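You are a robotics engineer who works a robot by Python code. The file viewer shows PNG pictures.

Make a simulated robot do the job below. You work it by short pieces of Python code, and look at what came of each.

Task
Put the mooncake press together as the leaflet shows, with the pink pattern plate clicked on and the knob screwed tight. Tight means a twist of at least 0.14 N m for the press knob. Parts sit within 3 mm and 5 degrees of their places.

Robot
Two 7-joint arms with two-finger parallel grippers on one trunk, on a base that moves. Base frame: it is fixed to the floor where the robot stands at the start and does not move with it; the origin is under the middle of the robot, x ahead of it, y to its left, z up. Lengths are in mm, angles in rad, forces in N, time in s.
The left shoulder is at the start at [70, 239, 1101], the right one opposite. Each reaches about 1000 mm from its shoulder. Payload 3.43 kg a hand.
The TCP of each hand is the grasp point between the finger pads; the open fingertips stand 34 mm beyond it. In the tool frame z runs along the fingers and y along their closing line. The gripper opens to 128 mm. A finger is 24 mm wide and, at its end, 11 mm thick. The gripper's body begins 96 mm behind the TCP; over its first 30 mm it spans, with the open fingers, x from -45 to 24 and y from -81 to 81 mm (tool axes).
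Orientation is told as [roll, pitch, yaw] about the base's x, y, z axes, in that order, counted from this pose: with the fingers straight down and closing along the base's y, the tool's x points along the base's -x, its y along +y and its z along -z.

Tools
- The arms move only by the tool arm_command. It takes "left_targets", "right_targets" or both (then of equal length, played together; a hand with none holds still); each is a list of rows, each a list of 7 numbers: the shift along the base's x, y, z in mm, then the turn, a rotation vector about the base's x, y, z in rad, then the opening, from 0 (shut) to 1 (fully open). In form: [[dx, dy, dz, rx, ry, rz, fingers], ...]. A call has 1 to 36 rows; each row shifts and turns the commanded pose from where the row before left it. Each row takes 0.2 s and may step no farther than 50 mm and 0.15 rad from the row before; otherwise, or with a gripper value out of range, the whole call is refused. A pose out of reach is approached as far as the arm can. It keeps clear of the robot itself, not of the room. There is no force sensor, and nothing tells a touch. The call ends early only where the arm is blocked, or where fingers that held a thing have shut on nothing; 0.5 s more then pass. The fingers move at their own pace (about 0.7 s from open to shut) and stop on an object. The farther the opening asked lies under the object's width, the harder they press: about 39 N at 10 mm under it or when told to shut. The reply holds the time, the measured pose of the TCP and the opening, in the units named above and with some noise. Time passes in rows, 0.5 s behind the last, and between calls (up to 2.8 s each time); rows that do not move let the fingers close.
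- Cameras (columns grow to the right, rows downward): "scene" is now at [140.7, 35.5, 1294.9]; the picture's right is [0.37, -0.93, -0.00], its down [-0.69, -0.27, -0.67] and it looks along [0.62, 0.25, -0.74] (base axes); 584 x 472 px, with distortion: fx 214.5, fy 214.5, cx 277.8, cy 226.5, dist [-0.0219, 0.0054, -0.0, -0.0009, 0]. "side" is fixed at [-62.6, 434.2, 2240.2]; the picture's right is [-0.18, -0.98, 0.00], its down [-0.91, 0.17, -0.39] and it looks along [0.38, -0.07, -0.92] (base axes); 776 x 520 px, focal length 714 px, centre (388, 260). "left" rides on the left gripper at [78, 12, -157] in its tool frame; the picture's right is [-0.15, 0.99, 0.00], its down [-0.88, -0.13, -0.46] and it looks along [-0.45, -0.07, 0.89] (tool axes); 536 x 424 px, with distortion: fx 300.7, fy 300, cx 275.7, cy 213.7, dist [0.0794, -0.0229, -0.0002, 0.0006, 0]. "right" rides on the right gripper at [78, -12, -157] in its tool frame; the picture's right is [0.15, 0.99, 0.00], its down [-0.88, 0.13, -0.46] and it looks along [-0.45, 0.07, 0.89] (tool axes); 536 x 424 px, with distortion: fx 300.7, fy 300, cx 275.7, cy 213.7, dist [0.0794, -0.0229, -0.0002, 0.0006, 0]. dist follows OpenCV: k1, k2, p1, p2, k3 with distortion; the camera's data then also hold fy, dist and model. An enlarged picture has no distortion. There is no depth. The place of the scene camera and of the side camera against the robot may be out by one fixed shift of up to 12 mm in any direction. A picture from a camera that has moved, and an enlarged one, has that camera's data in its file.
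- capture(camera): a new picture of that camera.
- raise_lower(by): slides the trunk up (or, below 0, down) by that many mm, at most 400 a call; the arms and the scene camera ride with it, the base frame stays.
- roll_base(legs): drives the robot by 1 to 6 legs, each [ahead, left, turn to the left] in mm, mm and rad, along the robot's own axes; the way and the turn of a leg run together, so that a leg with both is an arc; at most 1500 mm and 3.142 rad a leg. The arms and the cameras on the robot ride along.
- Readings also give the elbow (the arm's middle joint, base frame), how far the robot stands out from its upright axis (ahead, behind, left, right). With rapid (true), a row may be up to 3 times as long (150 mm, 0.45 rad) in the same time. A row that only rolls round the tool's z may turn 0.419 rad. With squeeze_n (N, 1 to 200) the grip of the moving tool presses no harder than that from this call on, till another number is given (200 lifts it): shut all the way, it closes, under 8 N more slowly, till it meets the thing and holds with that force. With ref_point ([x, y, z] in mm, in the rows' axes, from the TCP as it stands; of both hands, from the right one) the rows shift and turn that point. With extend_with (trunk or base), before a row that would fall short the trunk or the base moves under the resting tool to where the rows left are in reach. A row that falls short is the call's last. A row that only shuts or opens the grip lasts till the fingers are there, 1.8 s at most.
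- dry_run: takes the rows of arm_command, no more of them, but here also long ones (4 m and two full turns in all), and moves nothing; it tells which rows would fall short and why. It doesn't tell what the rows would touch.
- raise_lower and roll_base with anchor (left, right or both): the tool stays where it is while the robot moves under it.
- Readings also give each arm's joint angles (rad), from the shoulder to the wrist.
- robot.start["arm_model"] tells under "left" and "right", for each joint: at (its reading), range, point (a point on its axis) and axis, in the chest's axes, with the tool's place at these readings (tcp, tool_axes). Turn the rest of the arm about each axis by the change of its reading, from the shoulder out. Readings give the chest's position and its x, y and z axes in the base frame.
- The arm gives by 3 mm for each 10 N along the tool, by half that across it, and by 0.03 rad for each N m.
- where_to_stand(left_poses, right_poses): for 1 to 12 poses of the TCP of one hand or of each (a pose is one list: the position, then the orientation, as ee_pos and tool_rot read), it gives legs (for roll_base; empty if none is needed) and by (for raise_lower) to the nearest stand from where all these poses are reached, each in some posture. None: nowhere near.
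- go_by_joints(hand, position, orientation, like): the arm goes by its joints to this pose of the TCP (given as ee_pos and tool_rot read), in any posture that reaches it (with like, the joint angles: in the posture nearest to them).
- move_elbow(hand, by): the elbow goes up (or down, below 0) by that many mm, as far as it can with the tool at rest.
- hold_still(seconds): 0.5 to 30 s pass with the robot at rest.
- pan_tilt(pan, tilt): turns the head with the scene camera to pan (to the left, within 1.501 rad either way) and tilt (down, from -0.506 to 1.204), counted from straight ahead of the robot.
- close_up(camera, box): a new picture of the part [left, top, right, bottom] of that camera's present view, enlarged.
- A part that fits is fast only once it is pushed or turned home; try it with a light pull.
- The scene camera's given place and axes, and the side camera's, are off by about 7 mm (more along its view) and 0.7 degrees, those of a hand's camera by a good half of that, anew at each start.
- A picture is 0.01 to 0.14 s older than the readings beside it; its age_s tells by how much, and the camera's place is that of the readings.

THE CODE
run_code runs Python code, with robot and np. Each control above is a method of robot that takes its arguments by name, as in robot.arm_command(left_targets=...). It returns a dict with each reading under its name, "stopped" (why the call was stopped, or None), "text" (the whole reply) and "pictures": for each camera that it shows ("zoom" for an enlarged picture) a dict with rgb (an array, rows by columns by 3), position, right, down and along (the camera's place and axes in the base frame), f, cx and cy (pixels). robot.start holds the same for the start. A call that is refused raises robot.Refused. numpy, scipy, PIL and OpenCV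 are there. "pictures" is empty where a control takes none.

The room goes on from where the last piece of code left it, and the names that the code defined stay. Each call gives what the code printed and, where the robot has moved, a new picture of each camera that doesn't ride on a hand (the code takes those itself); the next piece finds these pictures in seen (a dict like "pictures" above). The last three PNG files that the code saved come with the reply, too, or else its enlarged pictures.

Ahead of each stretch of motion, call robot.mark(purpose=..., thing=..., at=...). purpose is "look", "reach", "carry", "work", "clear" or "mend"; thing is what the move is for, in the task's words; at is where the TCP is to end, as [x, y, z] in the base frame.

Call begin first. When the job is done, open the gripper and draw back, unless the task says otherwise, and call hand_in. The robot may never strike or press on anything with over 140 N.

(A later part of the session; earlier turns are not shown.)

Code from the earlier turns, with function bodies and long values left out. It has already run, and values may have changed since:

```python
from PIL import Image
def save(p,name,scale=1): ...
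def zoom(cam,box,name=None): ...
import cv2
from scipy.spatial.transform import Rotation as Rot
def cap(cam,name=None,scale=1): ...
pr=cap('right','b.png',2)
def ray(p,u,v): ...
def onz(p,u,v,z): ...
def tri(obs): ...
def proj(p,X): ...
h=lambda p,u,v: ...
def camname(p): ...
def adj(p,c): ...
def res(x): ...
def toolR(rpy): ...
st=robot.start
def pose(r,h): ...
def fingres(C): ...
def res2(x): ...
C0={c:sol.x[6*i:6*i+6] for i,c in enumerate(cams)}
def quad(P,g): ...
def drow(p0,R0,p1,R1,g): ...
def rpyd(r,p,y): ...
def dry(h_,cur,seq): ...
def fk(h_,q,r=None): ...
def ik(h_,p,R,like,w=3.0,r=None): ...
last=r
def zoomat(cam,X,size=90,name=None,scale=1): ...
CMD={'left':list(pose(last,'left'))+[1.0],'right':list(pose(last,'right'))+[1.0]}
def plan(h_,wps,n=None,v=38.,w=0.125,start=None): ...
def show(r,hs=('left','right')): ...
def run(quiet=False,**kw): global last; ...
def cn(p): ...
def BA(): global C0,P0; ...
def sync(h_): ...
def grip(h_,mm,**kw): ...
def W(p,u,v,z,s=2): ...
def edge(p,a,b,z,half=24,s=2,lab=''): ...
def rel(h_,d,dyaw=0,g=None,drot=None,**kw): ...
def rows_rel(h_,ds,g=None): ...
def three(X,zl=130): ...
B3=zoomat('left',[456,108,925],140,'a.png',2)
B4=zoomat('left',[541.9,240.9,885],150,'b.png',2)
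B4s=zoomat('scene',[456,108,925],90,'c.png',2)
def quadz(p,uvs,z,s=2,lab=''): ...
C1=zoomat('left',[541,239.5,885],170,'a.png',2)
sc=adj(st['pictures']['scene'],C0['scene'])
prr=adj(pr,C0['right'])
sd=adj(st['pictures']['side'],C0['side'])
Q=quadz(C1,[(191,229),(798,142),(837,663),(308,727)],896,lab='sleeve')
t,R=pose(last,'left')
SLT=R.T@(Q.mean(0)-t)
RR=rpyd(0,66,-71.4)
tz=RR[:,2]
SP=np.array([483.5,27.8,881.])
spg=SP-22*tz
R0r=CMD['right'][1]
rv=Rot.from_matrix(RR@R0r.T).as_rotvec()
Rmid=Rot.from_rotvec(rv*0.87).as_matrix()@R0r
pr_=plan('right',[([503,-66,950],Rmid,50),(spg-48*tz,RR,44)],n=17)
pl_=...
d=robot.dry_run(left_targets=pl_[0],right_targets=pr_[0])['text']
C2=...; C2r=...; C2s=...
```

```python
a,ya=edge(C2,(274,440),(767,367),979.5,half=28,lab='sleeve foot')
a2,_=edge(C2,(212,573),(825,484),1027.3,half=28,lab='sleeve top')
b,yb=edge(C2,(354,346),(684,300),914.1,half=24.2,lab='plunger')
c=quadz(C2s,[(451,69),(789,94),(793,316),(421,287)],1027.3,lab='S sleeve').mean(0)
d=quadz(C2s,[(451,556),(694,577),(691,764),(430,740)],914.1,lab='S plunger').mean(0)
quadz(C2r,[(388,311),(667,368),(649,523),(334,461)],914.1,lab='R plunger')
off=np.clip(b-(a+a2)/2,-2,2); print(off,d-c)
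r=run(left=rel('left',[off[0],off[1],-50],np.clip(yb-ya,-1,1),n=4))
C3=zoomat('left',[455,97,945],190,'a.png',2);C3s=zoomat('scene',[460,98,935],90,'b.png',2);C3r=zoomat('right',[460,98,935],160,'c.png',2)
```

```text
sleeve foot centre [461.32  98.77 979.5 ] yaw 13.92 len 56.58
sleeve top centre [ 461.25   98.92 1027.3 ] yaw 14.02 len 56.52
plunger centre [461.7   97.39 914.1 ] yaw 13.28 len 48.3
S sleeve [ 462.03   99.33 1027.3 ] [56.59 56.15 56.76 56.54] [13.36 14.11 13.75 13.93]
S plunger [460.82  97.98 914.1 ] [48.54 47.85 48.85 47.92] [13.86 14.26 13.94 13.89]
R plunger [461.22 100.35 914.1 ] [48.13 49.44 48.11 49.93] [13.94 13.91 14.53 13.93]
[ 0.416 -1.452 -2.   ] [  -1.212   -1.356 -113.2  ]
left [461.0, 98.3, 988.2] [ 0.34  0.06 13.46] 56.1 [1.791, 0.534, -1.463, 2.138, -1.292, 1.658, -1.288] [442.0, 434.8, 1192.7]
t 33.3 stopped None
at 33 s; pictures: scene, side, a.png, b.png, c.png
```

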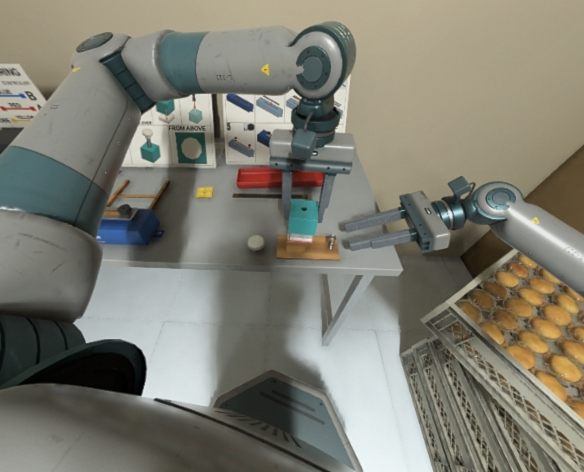

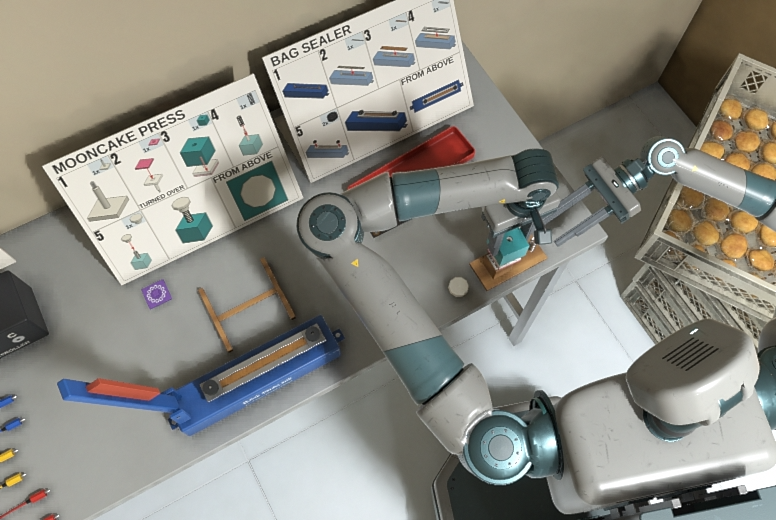

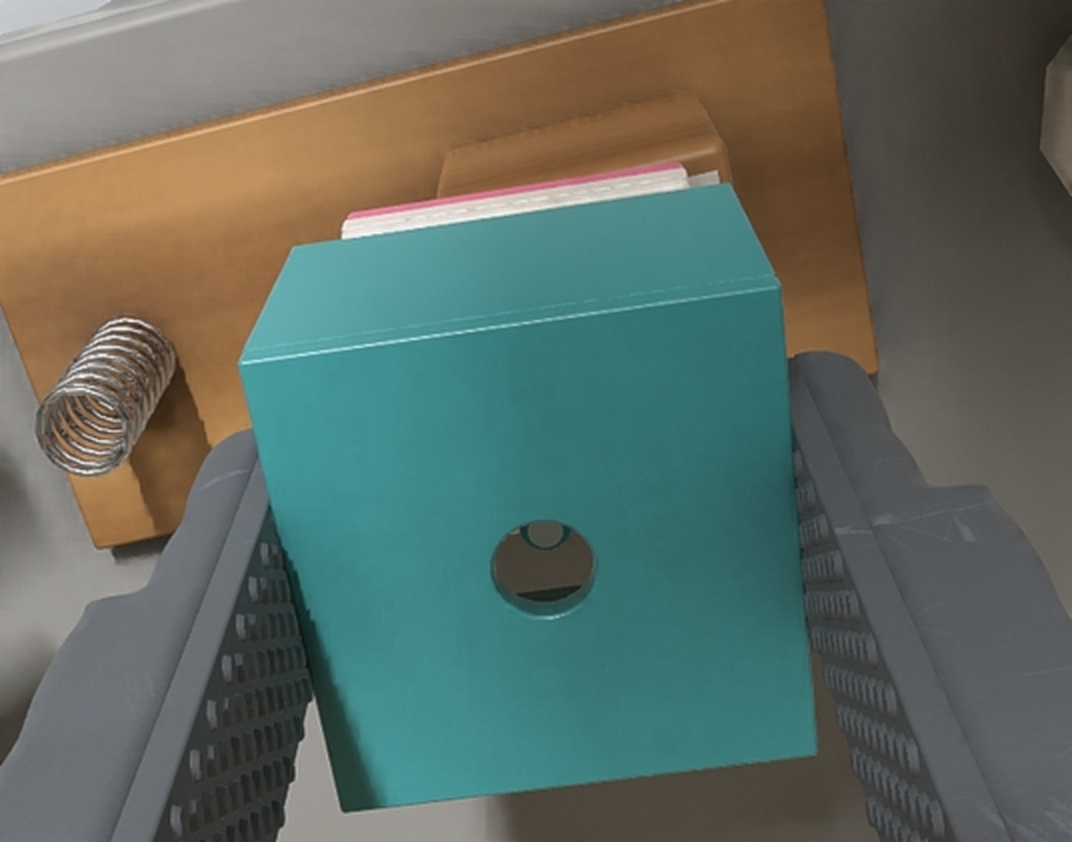

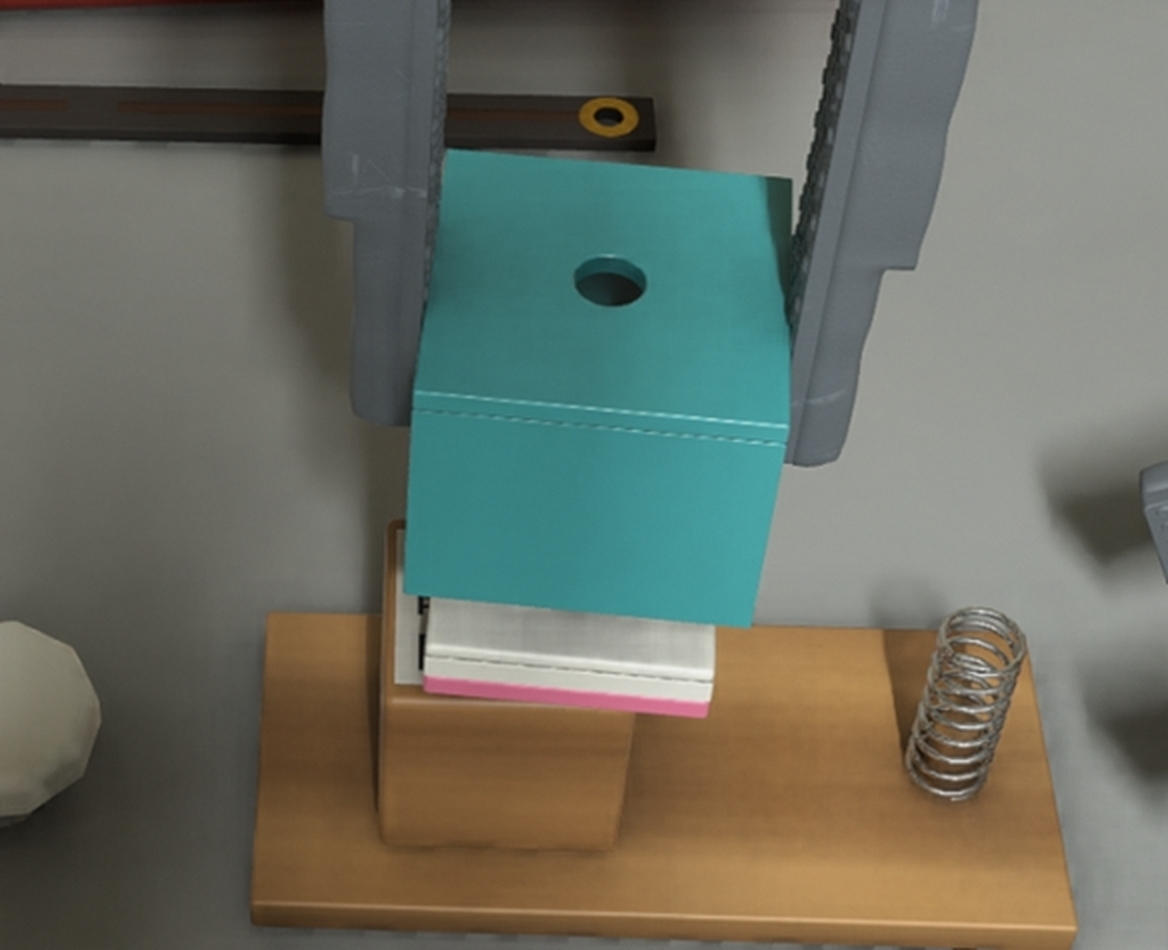

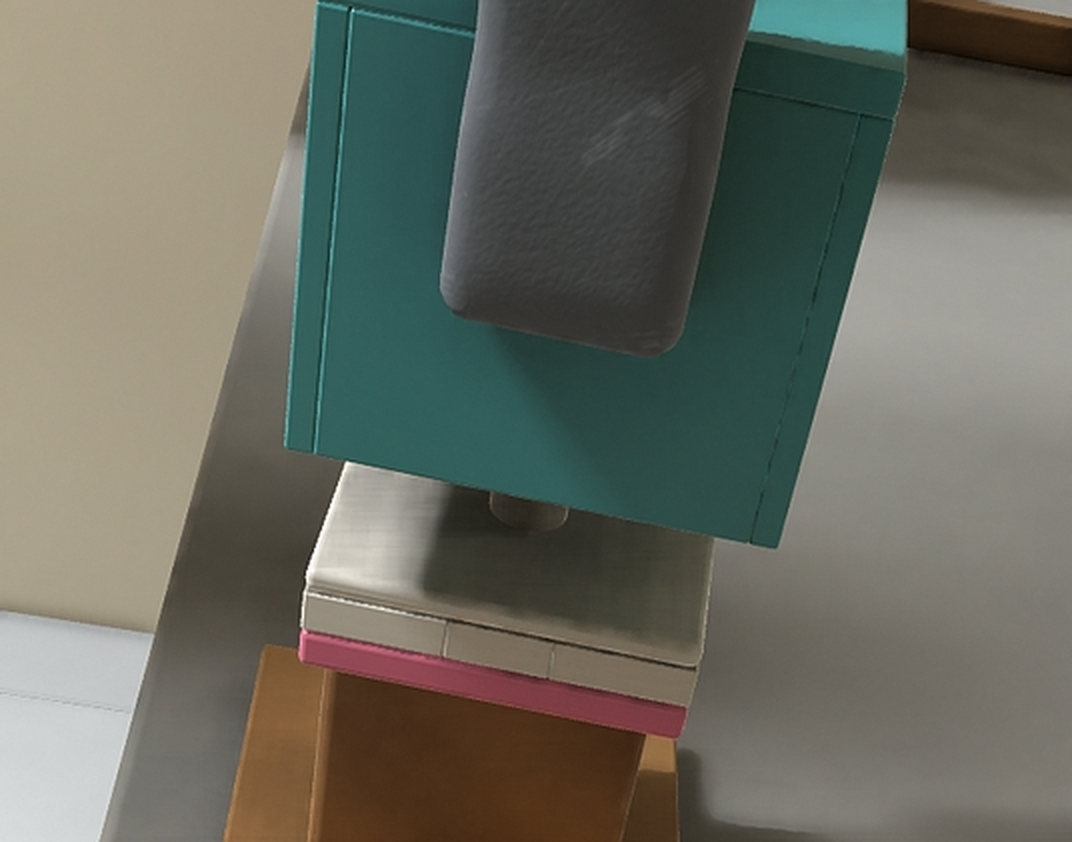

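```python
zr=928.9
a,ya=edge(C3,(293,246),(729,182),zr,half=28.1,lab='L sleeve'); b,yb=edge(C3,(349,213),(680,162),901.6,half=24.1,lab='L pink')
print('  ->',b-a,yb-ya, 'hole/tip',W(C3,545,533,970.3)-W(C3,544,569,976.7))
a,ya=edge(C3s,(751,627),(405,594),zr,half=28.1,lab='S sleeve'); b,yb=edge(C3s,(708,717),(423,692),901.6,half=24.1,lab='S pink'); print('  ->',b-a,yb-ya)
a,ya=edge(C3r,(777,548),(284,448),zr,half=28.1,lab='R sleeve'); b,yb=edge(C3r,(683,739),(298,662),901.6,half=24.1,lab='R pink'); print('  ->',b-a,yb-ya)
b,yb=edge(C3r,(701,660),(305,580),914.1,half=24.2,lab='R plunger'); print('  ->',b-a,yb-ya)
print('wall',np.linalg.norm(W(C3r,284,448,zr)-W(C3r,313,454,zr)))
```

```text
L sleeve centre [460.96  97.99 928.9 ] yaw 13.26 len 56.33
L pink centre [459.62  97.95 901.6 ] yaw 13.61 len 47.86
  -> [ -1.339  -0.046 -27.3  ] 0.3496583344066604 hole/tip [-1.504  0.069 -6.4  ]
S sleeve centre [463.62  98.3  928.9 ] yaw 13.56 len 56.76
S pink centre [461.25  98.23 901.6 ] yaw 14.35 len 48.93
  -> [ -2.367  -0.065 -27.3  ] 0.7885796568601329
R sleeve centre [461.09 104.22 928.9 ] yaw 104.06 len 57.52
R pink centre [460.95 101.76 901.6 ] yaw 104.14 len 49.17
  -> [ -0.141  -2.464 -27.3  ] 0.07596002293151116
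R plunger centre [461.56  99.27 914.1 ] yaw 104.02 len 48.34
  -> [  0.472  -4.953 -14.8  ] -0.044710831039623145
wall 3.372957995101534
at 33 s; pictures: none, as the robot has not moved
```

```python
robot.mark(purpose='carry',thing='sleeve over the plunger',at=[460.2,98.4,964])
r=run(left=rel('left',[-0.8,0.15,-14],0.35,n=3))
C4=zoomat('left',[455,97,935],190,'a.png',2);C4s=zoomat('scene',[460,98,935],90,'b.png',2);C4r=zoomat('right',[465,80,915],160,'c.png',2)
```

```text
left [460.4, 97.6, 973.8] [ 0.34  0.06 13.46] 56.1 [1.784, 0.538, -1.489, 2.154, -1.312, 1.632, -1.283] [443.1, 434.5, 1186.1]
t 34.4 stopped None
at 34 s; pictures: scene, side, a.png, b.png, c.png
```

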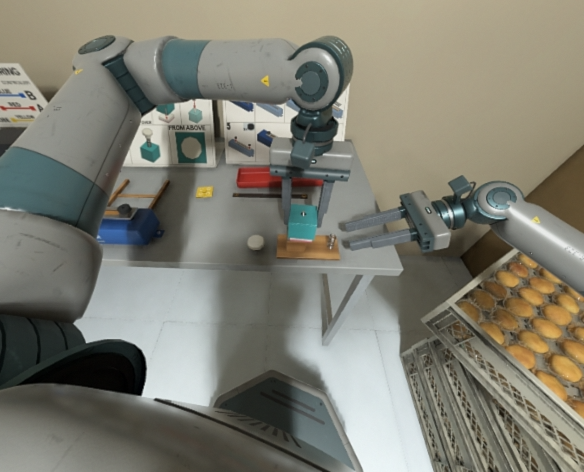

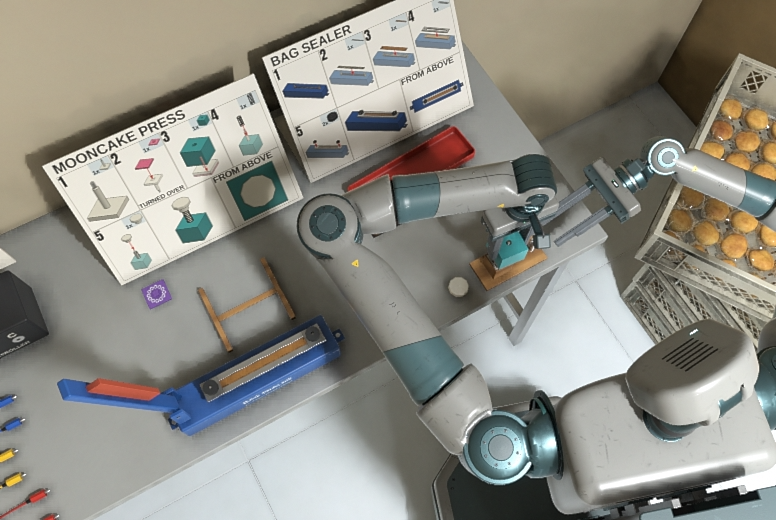

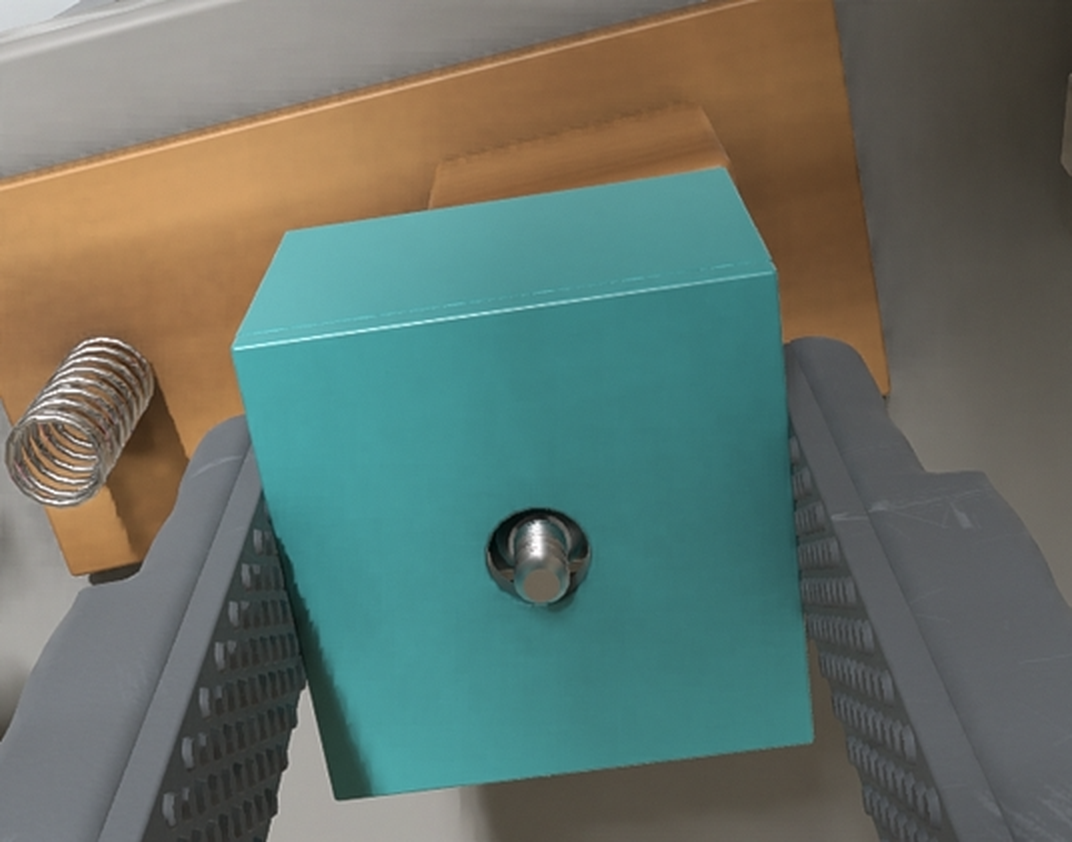

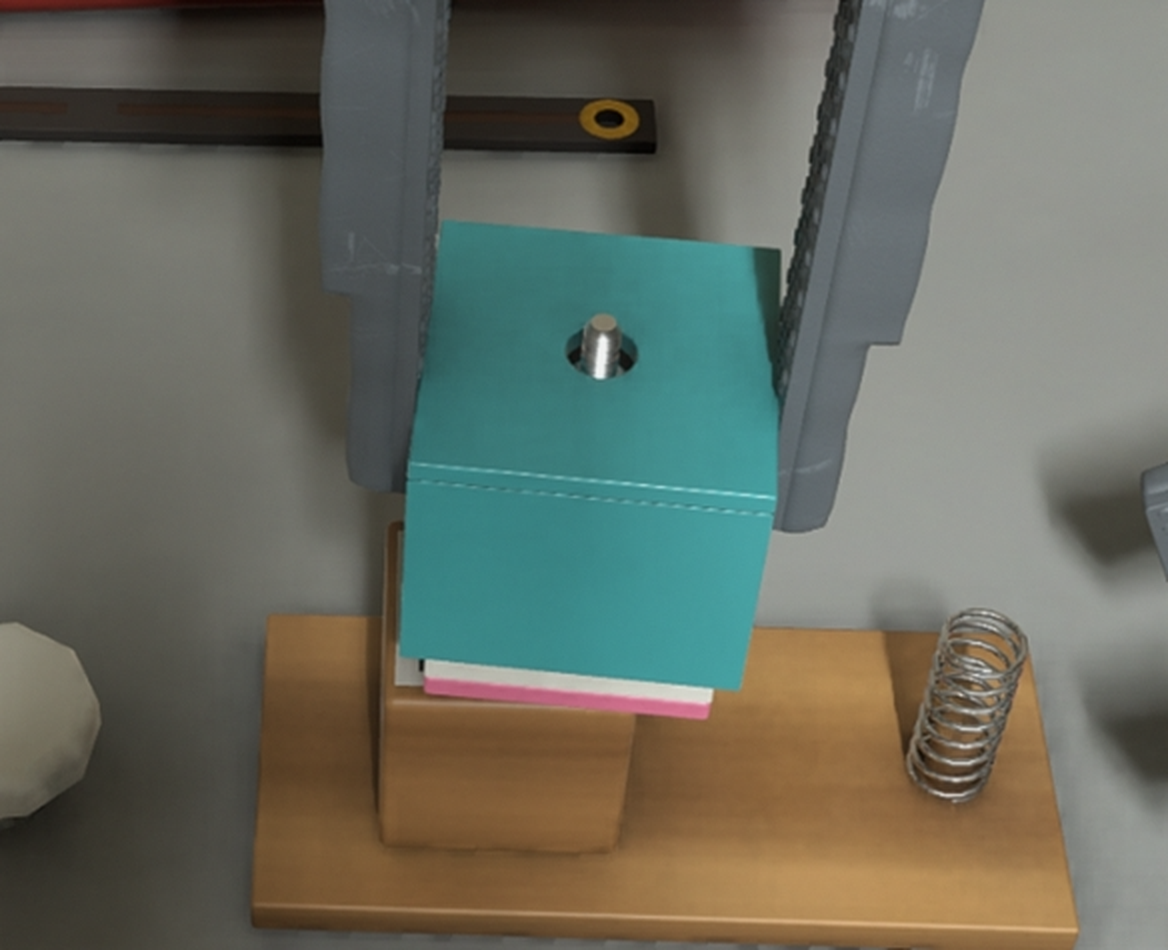

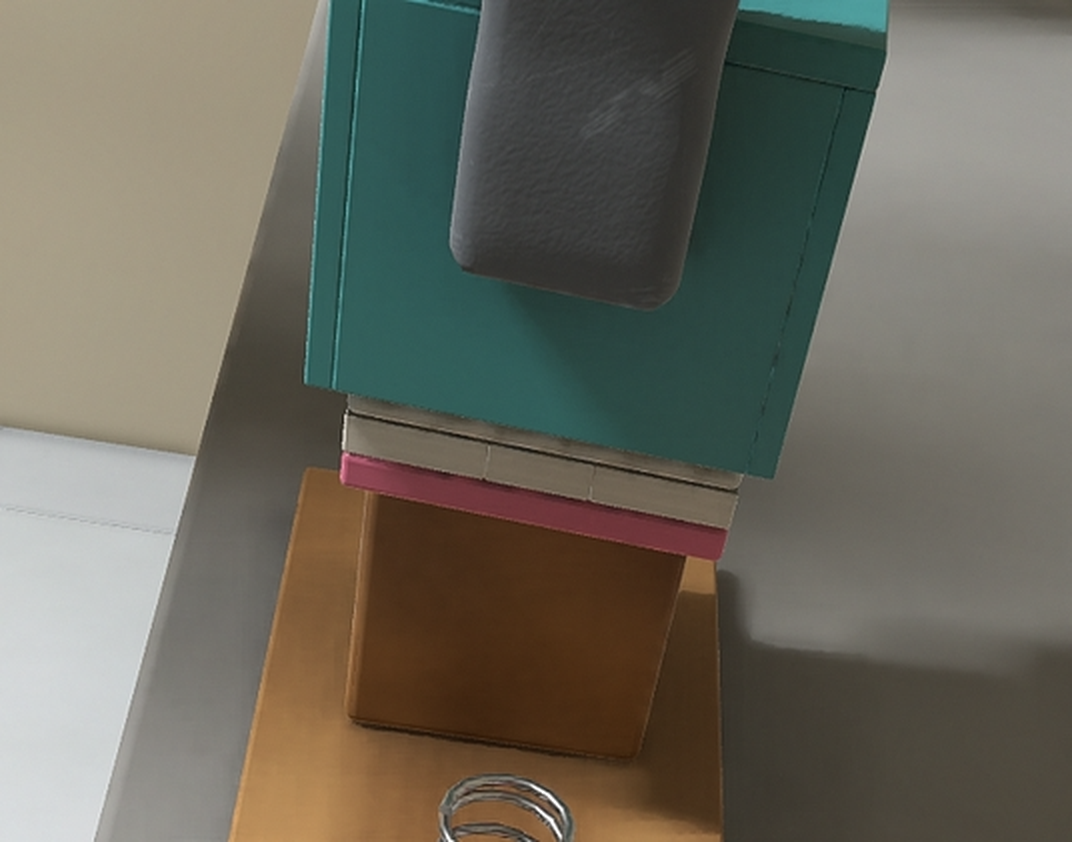

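```python
r=run(left=rows_rel('left',[[0.1,0.2,-3,0,0,0.004],[0,0,-3.5],[0,0,-3.5]]))
print(CMD['left'][0])
if r['left_ee_pos'][2]<965.6:
    robot.mark(purpose='mend',thing='plunger back to the middle of the stand',at=[456,109,964])
    r=run(left=rel('left',[-4.6,11.4,0],5.6,n=5))
C5=zoomat('left',[455,104,925],190,'a.png',1.5);C5s=zoomat('scene',[458,104,925],90,'b.png',2);C5r=zoomat('right',[465,85,910],160,'c.png',2)
```

```text
left [460.4, 98.9, 965.2] [ 0.34  0.23 13.87] 56.1 [1.768, 0.539, -1.499, 2.161, -1.333, 1.623, -1.272] [440.8, 433.0, 1179.4]
t 35.4 stopped None
[460.316  97.398 964.   ]
left [454.8, 109.4, 963.3] [ 0.46  0.29 19.6 ] 56.1 [1.773, 0.567, -1.501, 2.183, -1.326, 1.621, -1.18] [437.2, 444.7, 1177.3]
t 36.7 stopped None
at 37 s; pictures: scene, side, a.png, b.png, c.png
```

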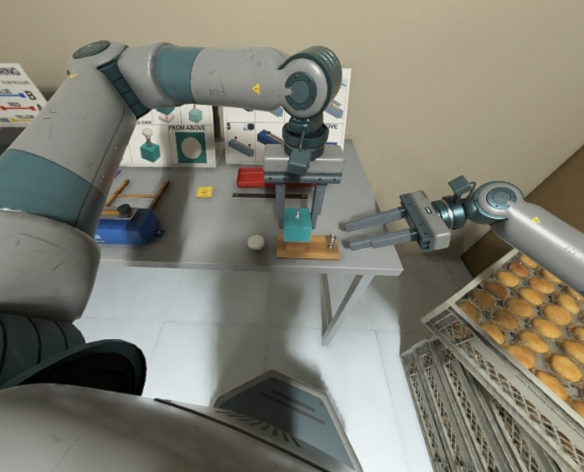

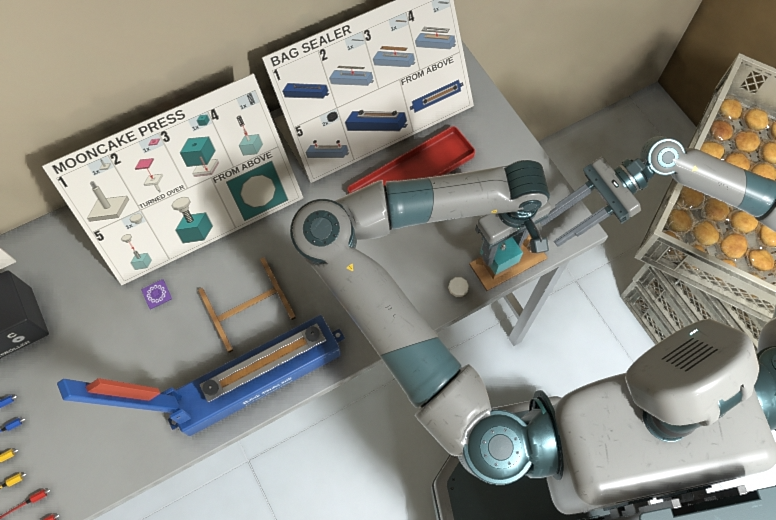

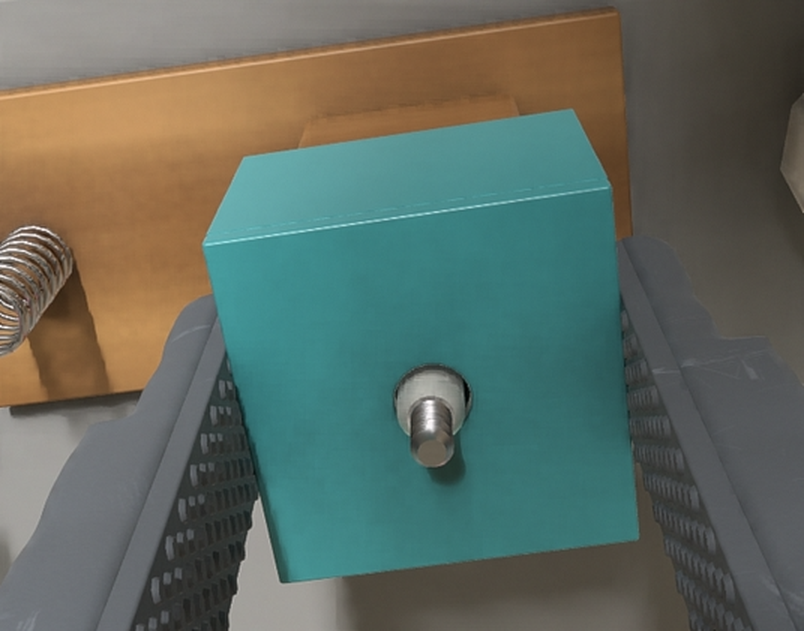

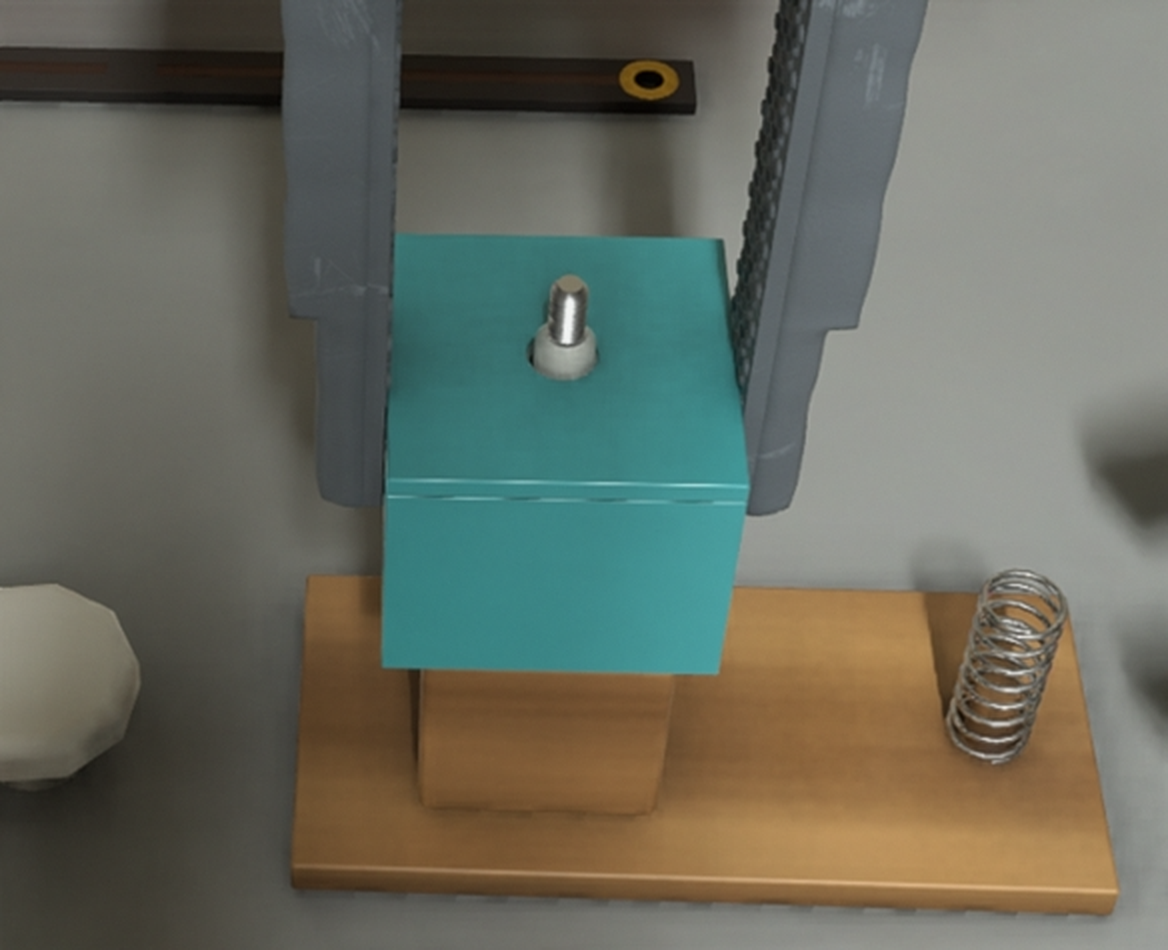

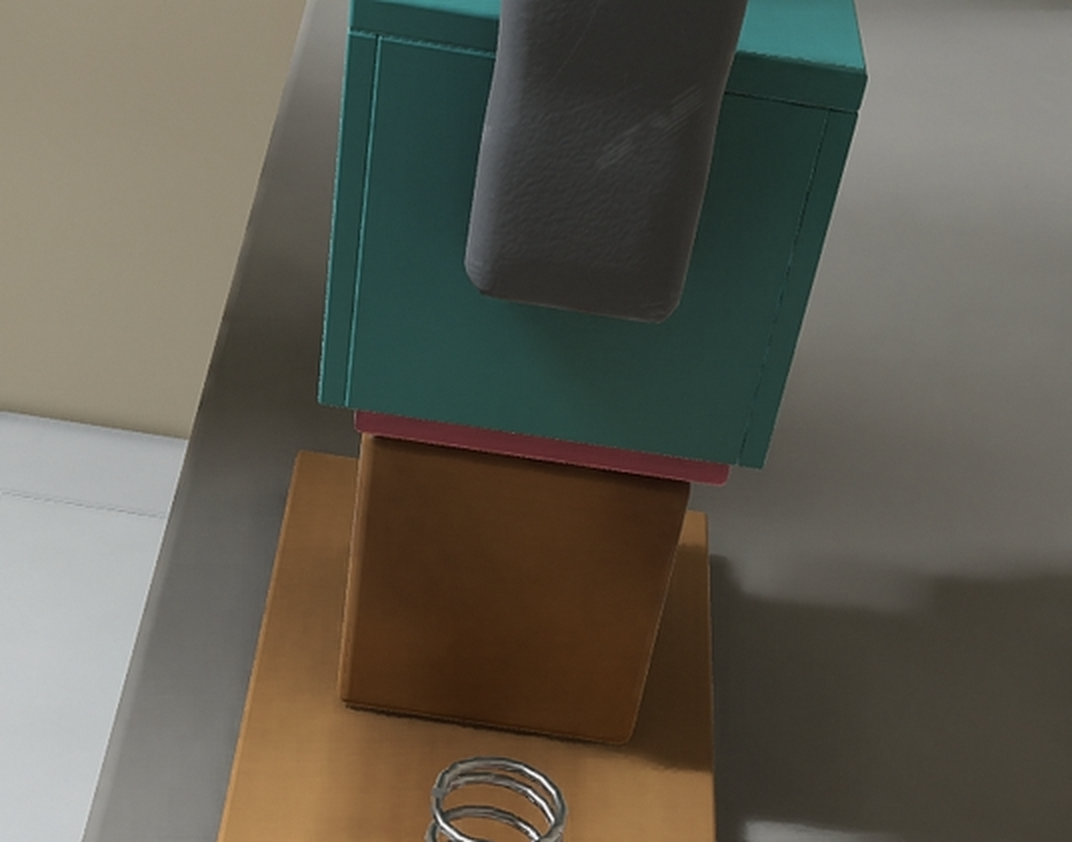

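```python
a,_=edge(C5r,(763,468),(318,404),905,half=28.1,lab='R sleeve'); b,_=edge(C5r,(690,483),(363,433),899,half=21.5,lab='R post')
c,_=edge(C5s,(719,674),(382,667),905,half=28.1,lab='S sleeve'); d,_=edge(C5s,(675,676),(420,670),890,half=21.5,lab='S post')
ex=np.array([np.cos(np.radians(18.7)),np.sin(np.radians(18.7)),0]); ey=np.array([-ex[1],ex[0],0])
off=np.clip((b-a)@ex,-1.5,1.5)*ex+np.clip((d-c)@ey,-1.5,1.5)*ey; print(off)
robot.mark(purpose='carry',thing='sleeve down onto the plunger',at=[455,109,927])
r=run(left=rows_rel('left',[[off[0],off[1],-3,0,0,-0.008],[0,0,-8,0,0,-0.005],[0,0,-11],[0,0,-9],[0,0,-5],[0,0,-2.5]]))
print(CMD['left'][0])
C6=zoomat('left',[455,108,930],220,'a.png',1.5);C6s=zoomat('scene',[458,104,915],90,'b.png',2);C6r=zoomat('right',[465,85,905],160,'c.png',2)
```

```text
R sleeve centre [455.23 115.46 905.  ] yaw 110.01 len 57.62
R post centre [455.26 113.24 899.  ] yaw 108.98 len 43.54
S sleeve centre [457.75 109.52 905.  ] yaw 19.22 len 57.19
S post centre [462.25 110.36 890.  ] yaw 19.02 len 44.97
[-0.441 -0.831 -0.   ]
left [454.1, 110.1, 928.2] [ 0.11  0.   18.79] 56.1 [1.709, 0.572, -1.534, 2.213, -1.414, 1.592, -1.175] [442.7, 448.3, 1152.2]
t 38.2 stopped None
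[455.275 107.967 925.5  ]
at 38 s; pictures: scene, side, a.png, b.png, c.png
```

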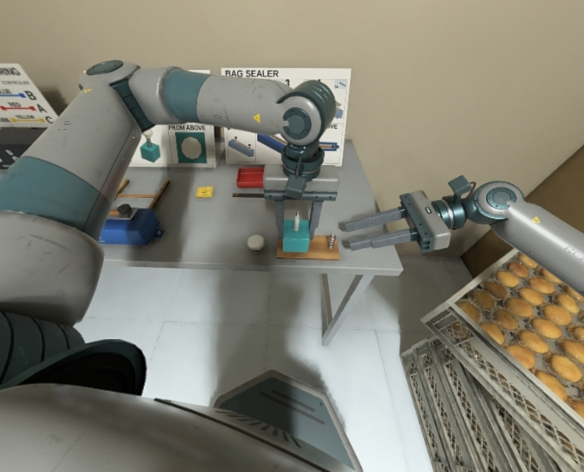

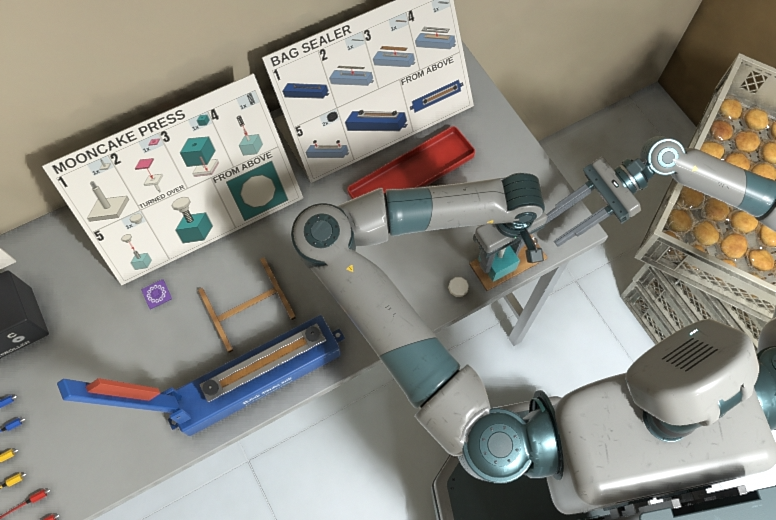

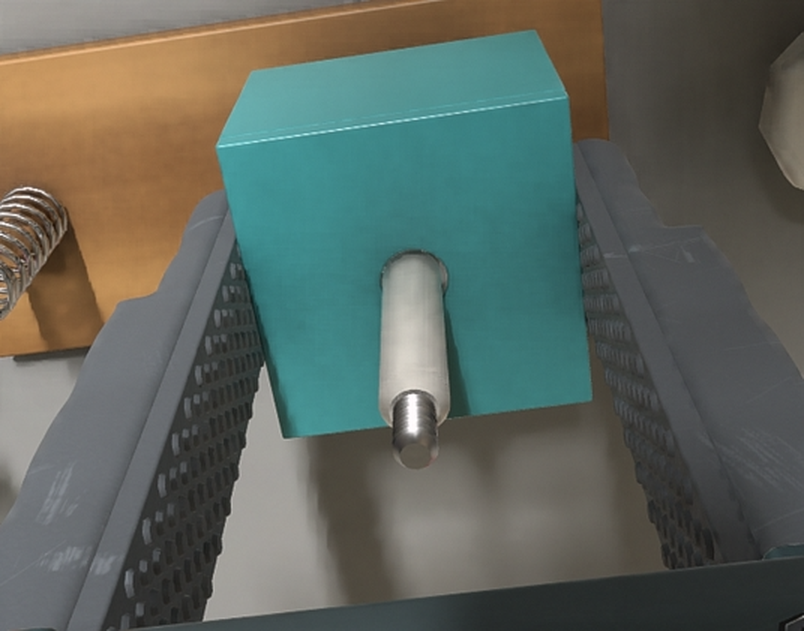

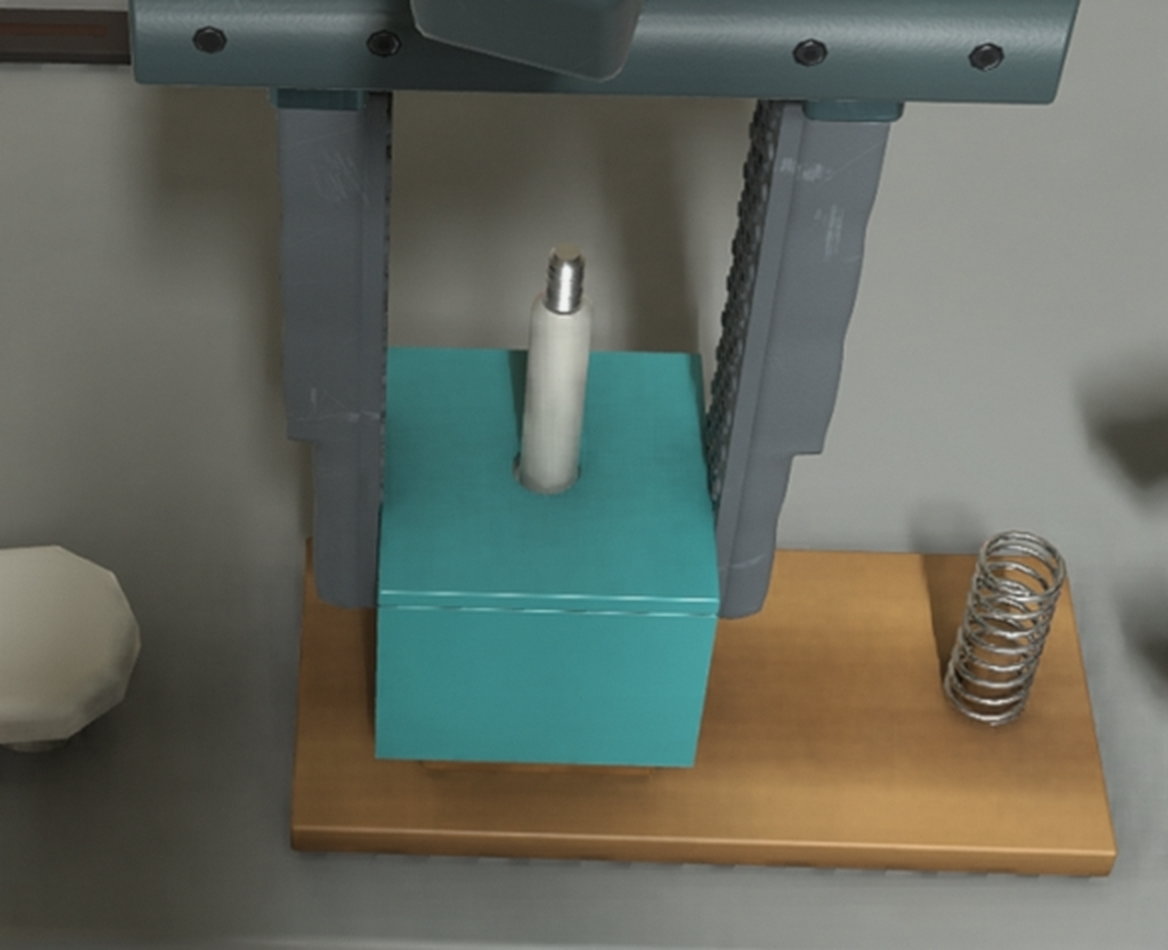

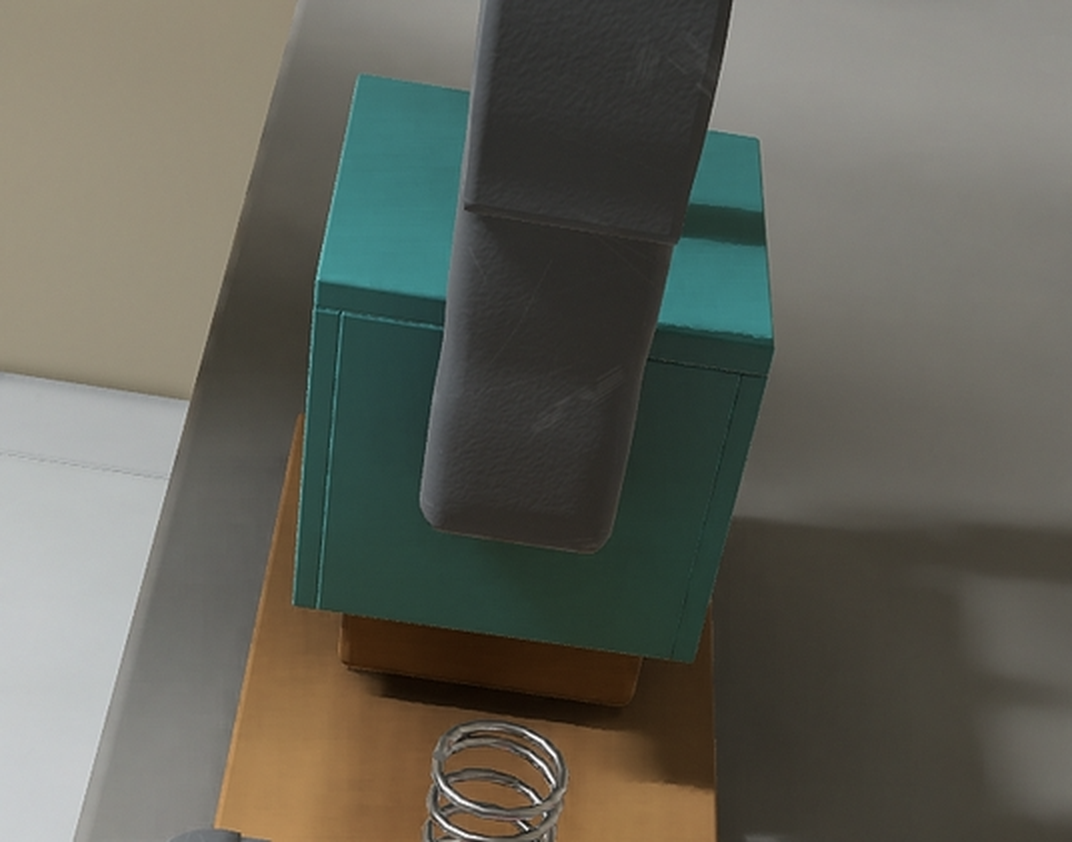

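```python
E1=zoomat('right',[490,10,880],180,'a.png',2)
K1=zoomat('left',[423,198,862],130,'b.png',2)
K2=zoomat('scene',[423,198,862],90); 
K3=zoomat('side',[423,198,862],130)
im=np.hstack([cv2.resize(K2['rgb'][137:337,192:392],(600,600),interpolation=cv2.INTER_CUBIC),cv2.resize(K3['rgb'][160:360,288:488],(600,600),interpolation=cv2.INTER_CUBIC)]); Image.fromarray(im).save('c.png')
```

```text
at 38 s; pictures: a.png, b.png, c.png
```

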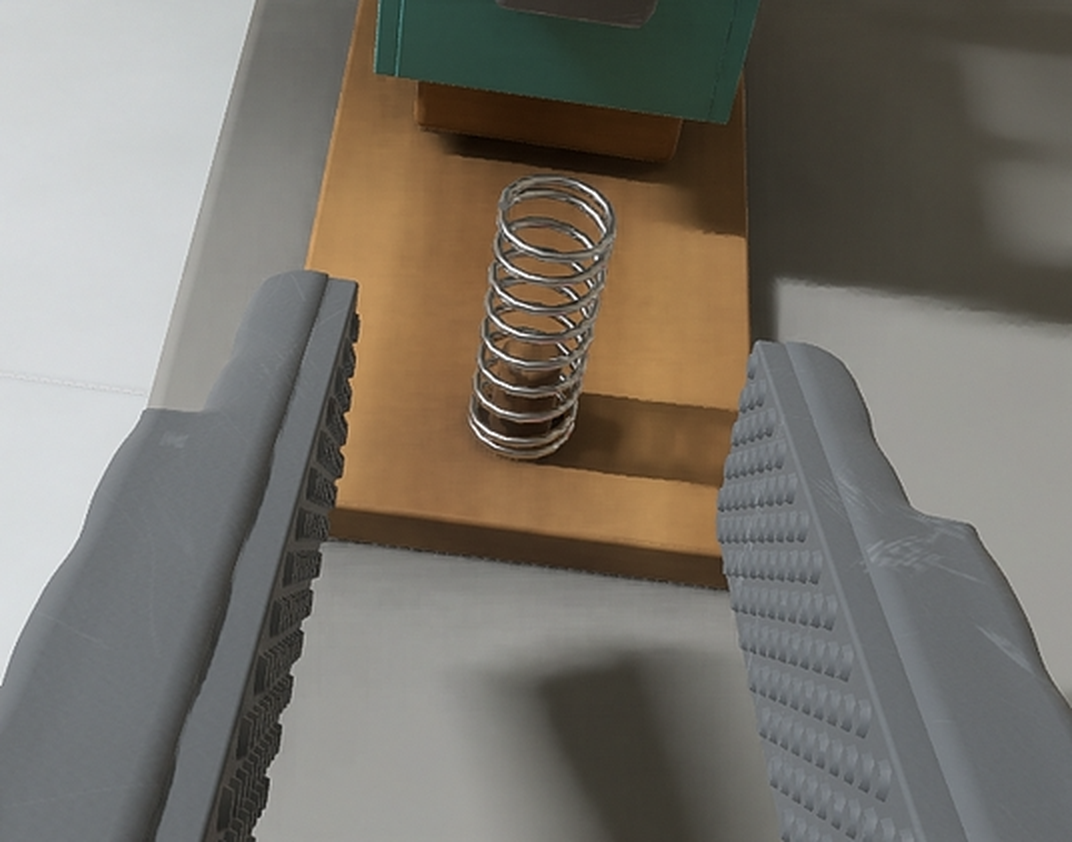

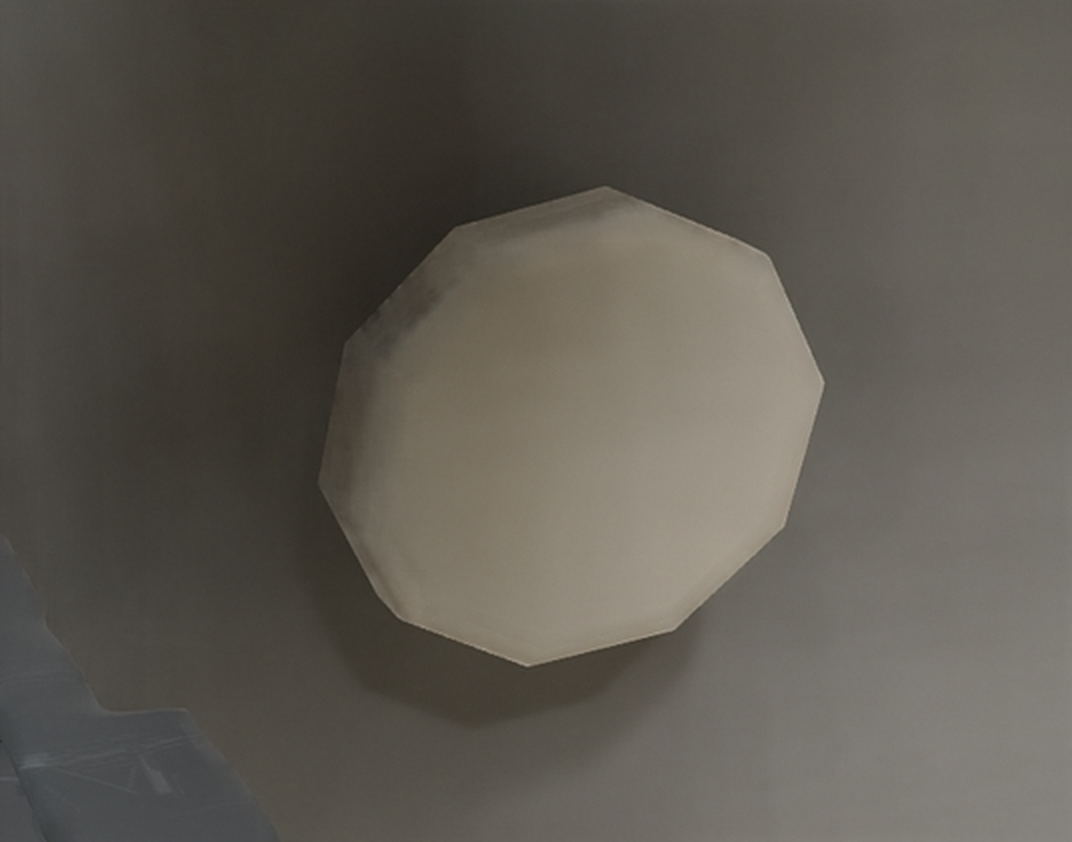

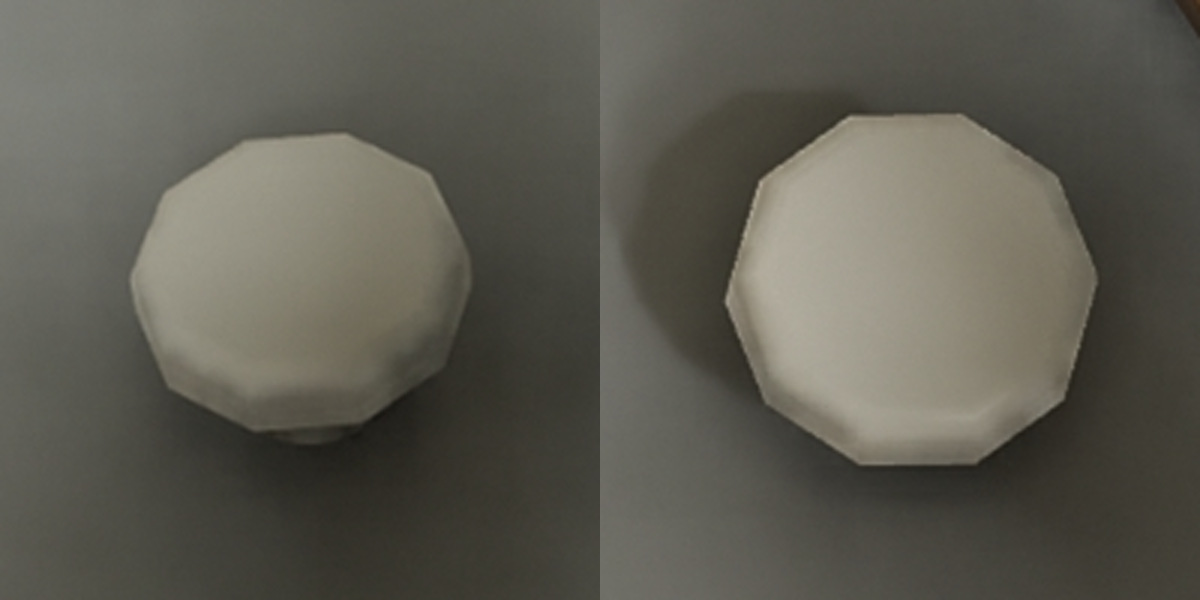

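```python
def deca(p,uvs,z,s=2,lab=''):
    Q=np.array([W(p,u,v,z,s) for u,v in uvs]); c=Q.mean(0); d=Q-c
    ang=np.arctan2(d[:,1],d[:,0]); ph=np.degrees(np.angle(np.exp(10j*ang).mean()))/10
    print(lab,c.round(2),'r',np.linalg.norm(d,axis=1).round(1),'vertex dir',round(ph%36,2),'flat normal',round((ph+18)%36,2)); return c,(ph+18)%36
kv=[(606,186),(769,256),(824,383),(785,527),(675,629),(526,666),(398,617),(319,484),(345,344),(455,227)]
for z in(862,866): deca(K1,kv,z)
sv=[(850,116),(962,114),(1058,177),(1098,281),(1065,399),(977,464),(861,465),(766,403),(726,301),(760,181)]
sv=[((u-600+.5)/3-.5+288,(v+.5)/3-.5+160) for u,v in sv]; deca(K3,sv,865,1)
cv_=[(245,140),(346,133),(430,174),(471,268),(444,369),(360,425),(253,432),(168,388),(130,283),(164,190)]
cv_=[((u+.5)/3-.5+192,(v+.5)/3-.5+137) for u,v in cv_]; deca(K2,cv_,865,1)
def TRI(*o): return tri([(adj(p,C0[cn(p)]),(u+.5)/s-.5,(v+.5)/s-.5) for p,u,v,s in o])
print('knob mid',TRI((K1,*np.mean(kv,0),2),(K3,*np.mean(sv,0),1),(K2,*np.mean(cv_,0),1)))
print('spring top',TRI((E1,556,216,2),(C3,82,428,2),(C6s,1021,558,2)),'bot',TRI((E1,522,420,2),(C3,136,357,2),(C6s,984,696,2)))
t,R=pose(last,'right'); q=adj(E1,C0['right'])
for uv in((358,282),(756,339)):
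    o,d=ray(q,uv[0]/2-.25,uv[1]/2-.25); o=R.T@(o-t); d=R.T@d; print('finger',(o+d*(34-o[2])/d[2]).round(2))
print('spring by right cam',W(E1,556,216,893.5),W(E1,522,420,856.5),np.linalg.norm(W(E1,497,210,893.5)-W(E1,616,222,893.5)))
print('tip',TRI((C6,417,456,1.5),(C6s,567,251,2)))
show(last); print(CMD['right'][0])
```

```text
[423.85 200.81 862.  ] r [22.4 21.7 22.4 23.1 22.9 22.2 21.5 22.5 23.3 23.3] vertex dir 8.31 flat normal 26.31
 [423.01 198.89 866.  ] r [22.  21.3 22.  22.7 22.5 21.8 21.1 22.1 22.9 22.8] vertex dir 8.31 flat normal 26.31
 [423.5  197.39 865.  ] r [22.2 22.5 22.  21.3 21.5 22.2 22.3 22.  21.4 21.6] vertex dir 8.21 flat normal 26.21
 [424.53 199.1  865.  ] r [24.1 23.9 22.6 21.3 23.4 24.3 24.  22.8 21.4 23.3] vertex dir 7.79 flat normal 25.79
knob mid (array([422.29 , 197.855, 867.835]), [0.1, 0.1, 0.1])
spring top (array([481.938,  28.635, 896.391]), [1.0, 1.7, 0.9]) bot (array([482.086,  28.997, 857.391]), [1.4, 0.8, 0.9])
finger [ 11.05 -21.55  34.  ]
finger [11.3  23.12 34.  ]
spring by right cam [481.995  32.248 893.5  ] [482.802  31.068 856.5  ] 15.528374063191517
tip (array([452.518, 108.9  , 972.776]), [0.5, 0.5])
left [454.1, 110.1, 928.2] [ 0.11  0.   18.79] 56.1 [1.709, 0.572, -1.534, 2.213, -1.414, 1.592, -1.175] [442.7, 448.3, 1152.2]
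right [503.1, -33.8, 912.1] [ -0.69  65.78 -72.36] 43.9 [1.087, 0.756, -1.14, 1.894, -0.948, 1.033, -1.04] [369.6, -510.4, 959.3]
t 38.2 stopped None
[503.897 -32.808 909.472]
at 38 s; pictures: none, as the robot has not moved
```

```python
robot.mark(purpose='clear',thing='sleeve',at=[455,108,929])
r=run(left=rows_rel('left',[[-0.5,1,2.5],[0,0,0]],g=74),quiet=True)
sync('right')
SP=np.array([482.6,28.6,883.]); spg=SP-22*tz
p=CMD['left'][0]
wpl=[(p+[0,0,36],rpyd(0,0,18.9),74),(p+[-1,3,84],rpyd(0,0,80),66),([440,152,1020],rpyd(0,0,150),60),([422.4,205,1018],rpyd(0,0,224.3),58)]
robot.mark(purpose='reach',thing='spring (right hand), knob (left hand)',at=[float(v) for v in spg])
def pad(pl,n,front=0,h_=None):
    rows,end=pl; g0=CMD[h_][2]
    return [[0,0,0,0,0,0,g0]]*front+rows+[[0,0,0,0,0,0,end[2]]]*(n-len(rows)-front),end
for w in (0.33,0.135):
    pl_=plan('left',wpl,v=25,w=w); n=len(pl_[0])
    pr_=pad(plan('right',[(spg,RR,30)],n=7),n,n-7,'right')
    d=robot.dry_run(left_targets=pl_[0],right_targets=pr_[0])['text'];print(n,d)
    if 'every row' not in d: break
    try:
        r=run(left=pl_,right=pr_); break
    except robot.Refused as e: print('refused',e)
E2=zoomat('right',[482.6,28.6,880],150,'a.png',2);E2s=zoomat('scene',[470,65,915],100,'b.png',2);K4=cap('left','c.png',2)
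```

```text
15 every row is in reach
refused row 3 steps farther than a row can; nothing moved
30 every row is in reach
left [422.4, 205.2, 1017.8] [   0.23   -0.17 -135.56] 59.3 [2.255, 0.801, -1.904, 2.295, -1.107, 1.407, 2.145] [322.0, 527.2, 1296.2]
right [489.1, 9.8, 891.1] [ -0.11  65.83 -71.51] 29.8 [1.066, 0.684, -1.185, 1.922, -1.037, 0.949, -0.986] [386.3, -483.8, 942.5]
t 45.4 stopped None
at 45 s; pictures: scene, side, a.png, b.png, c.png
```

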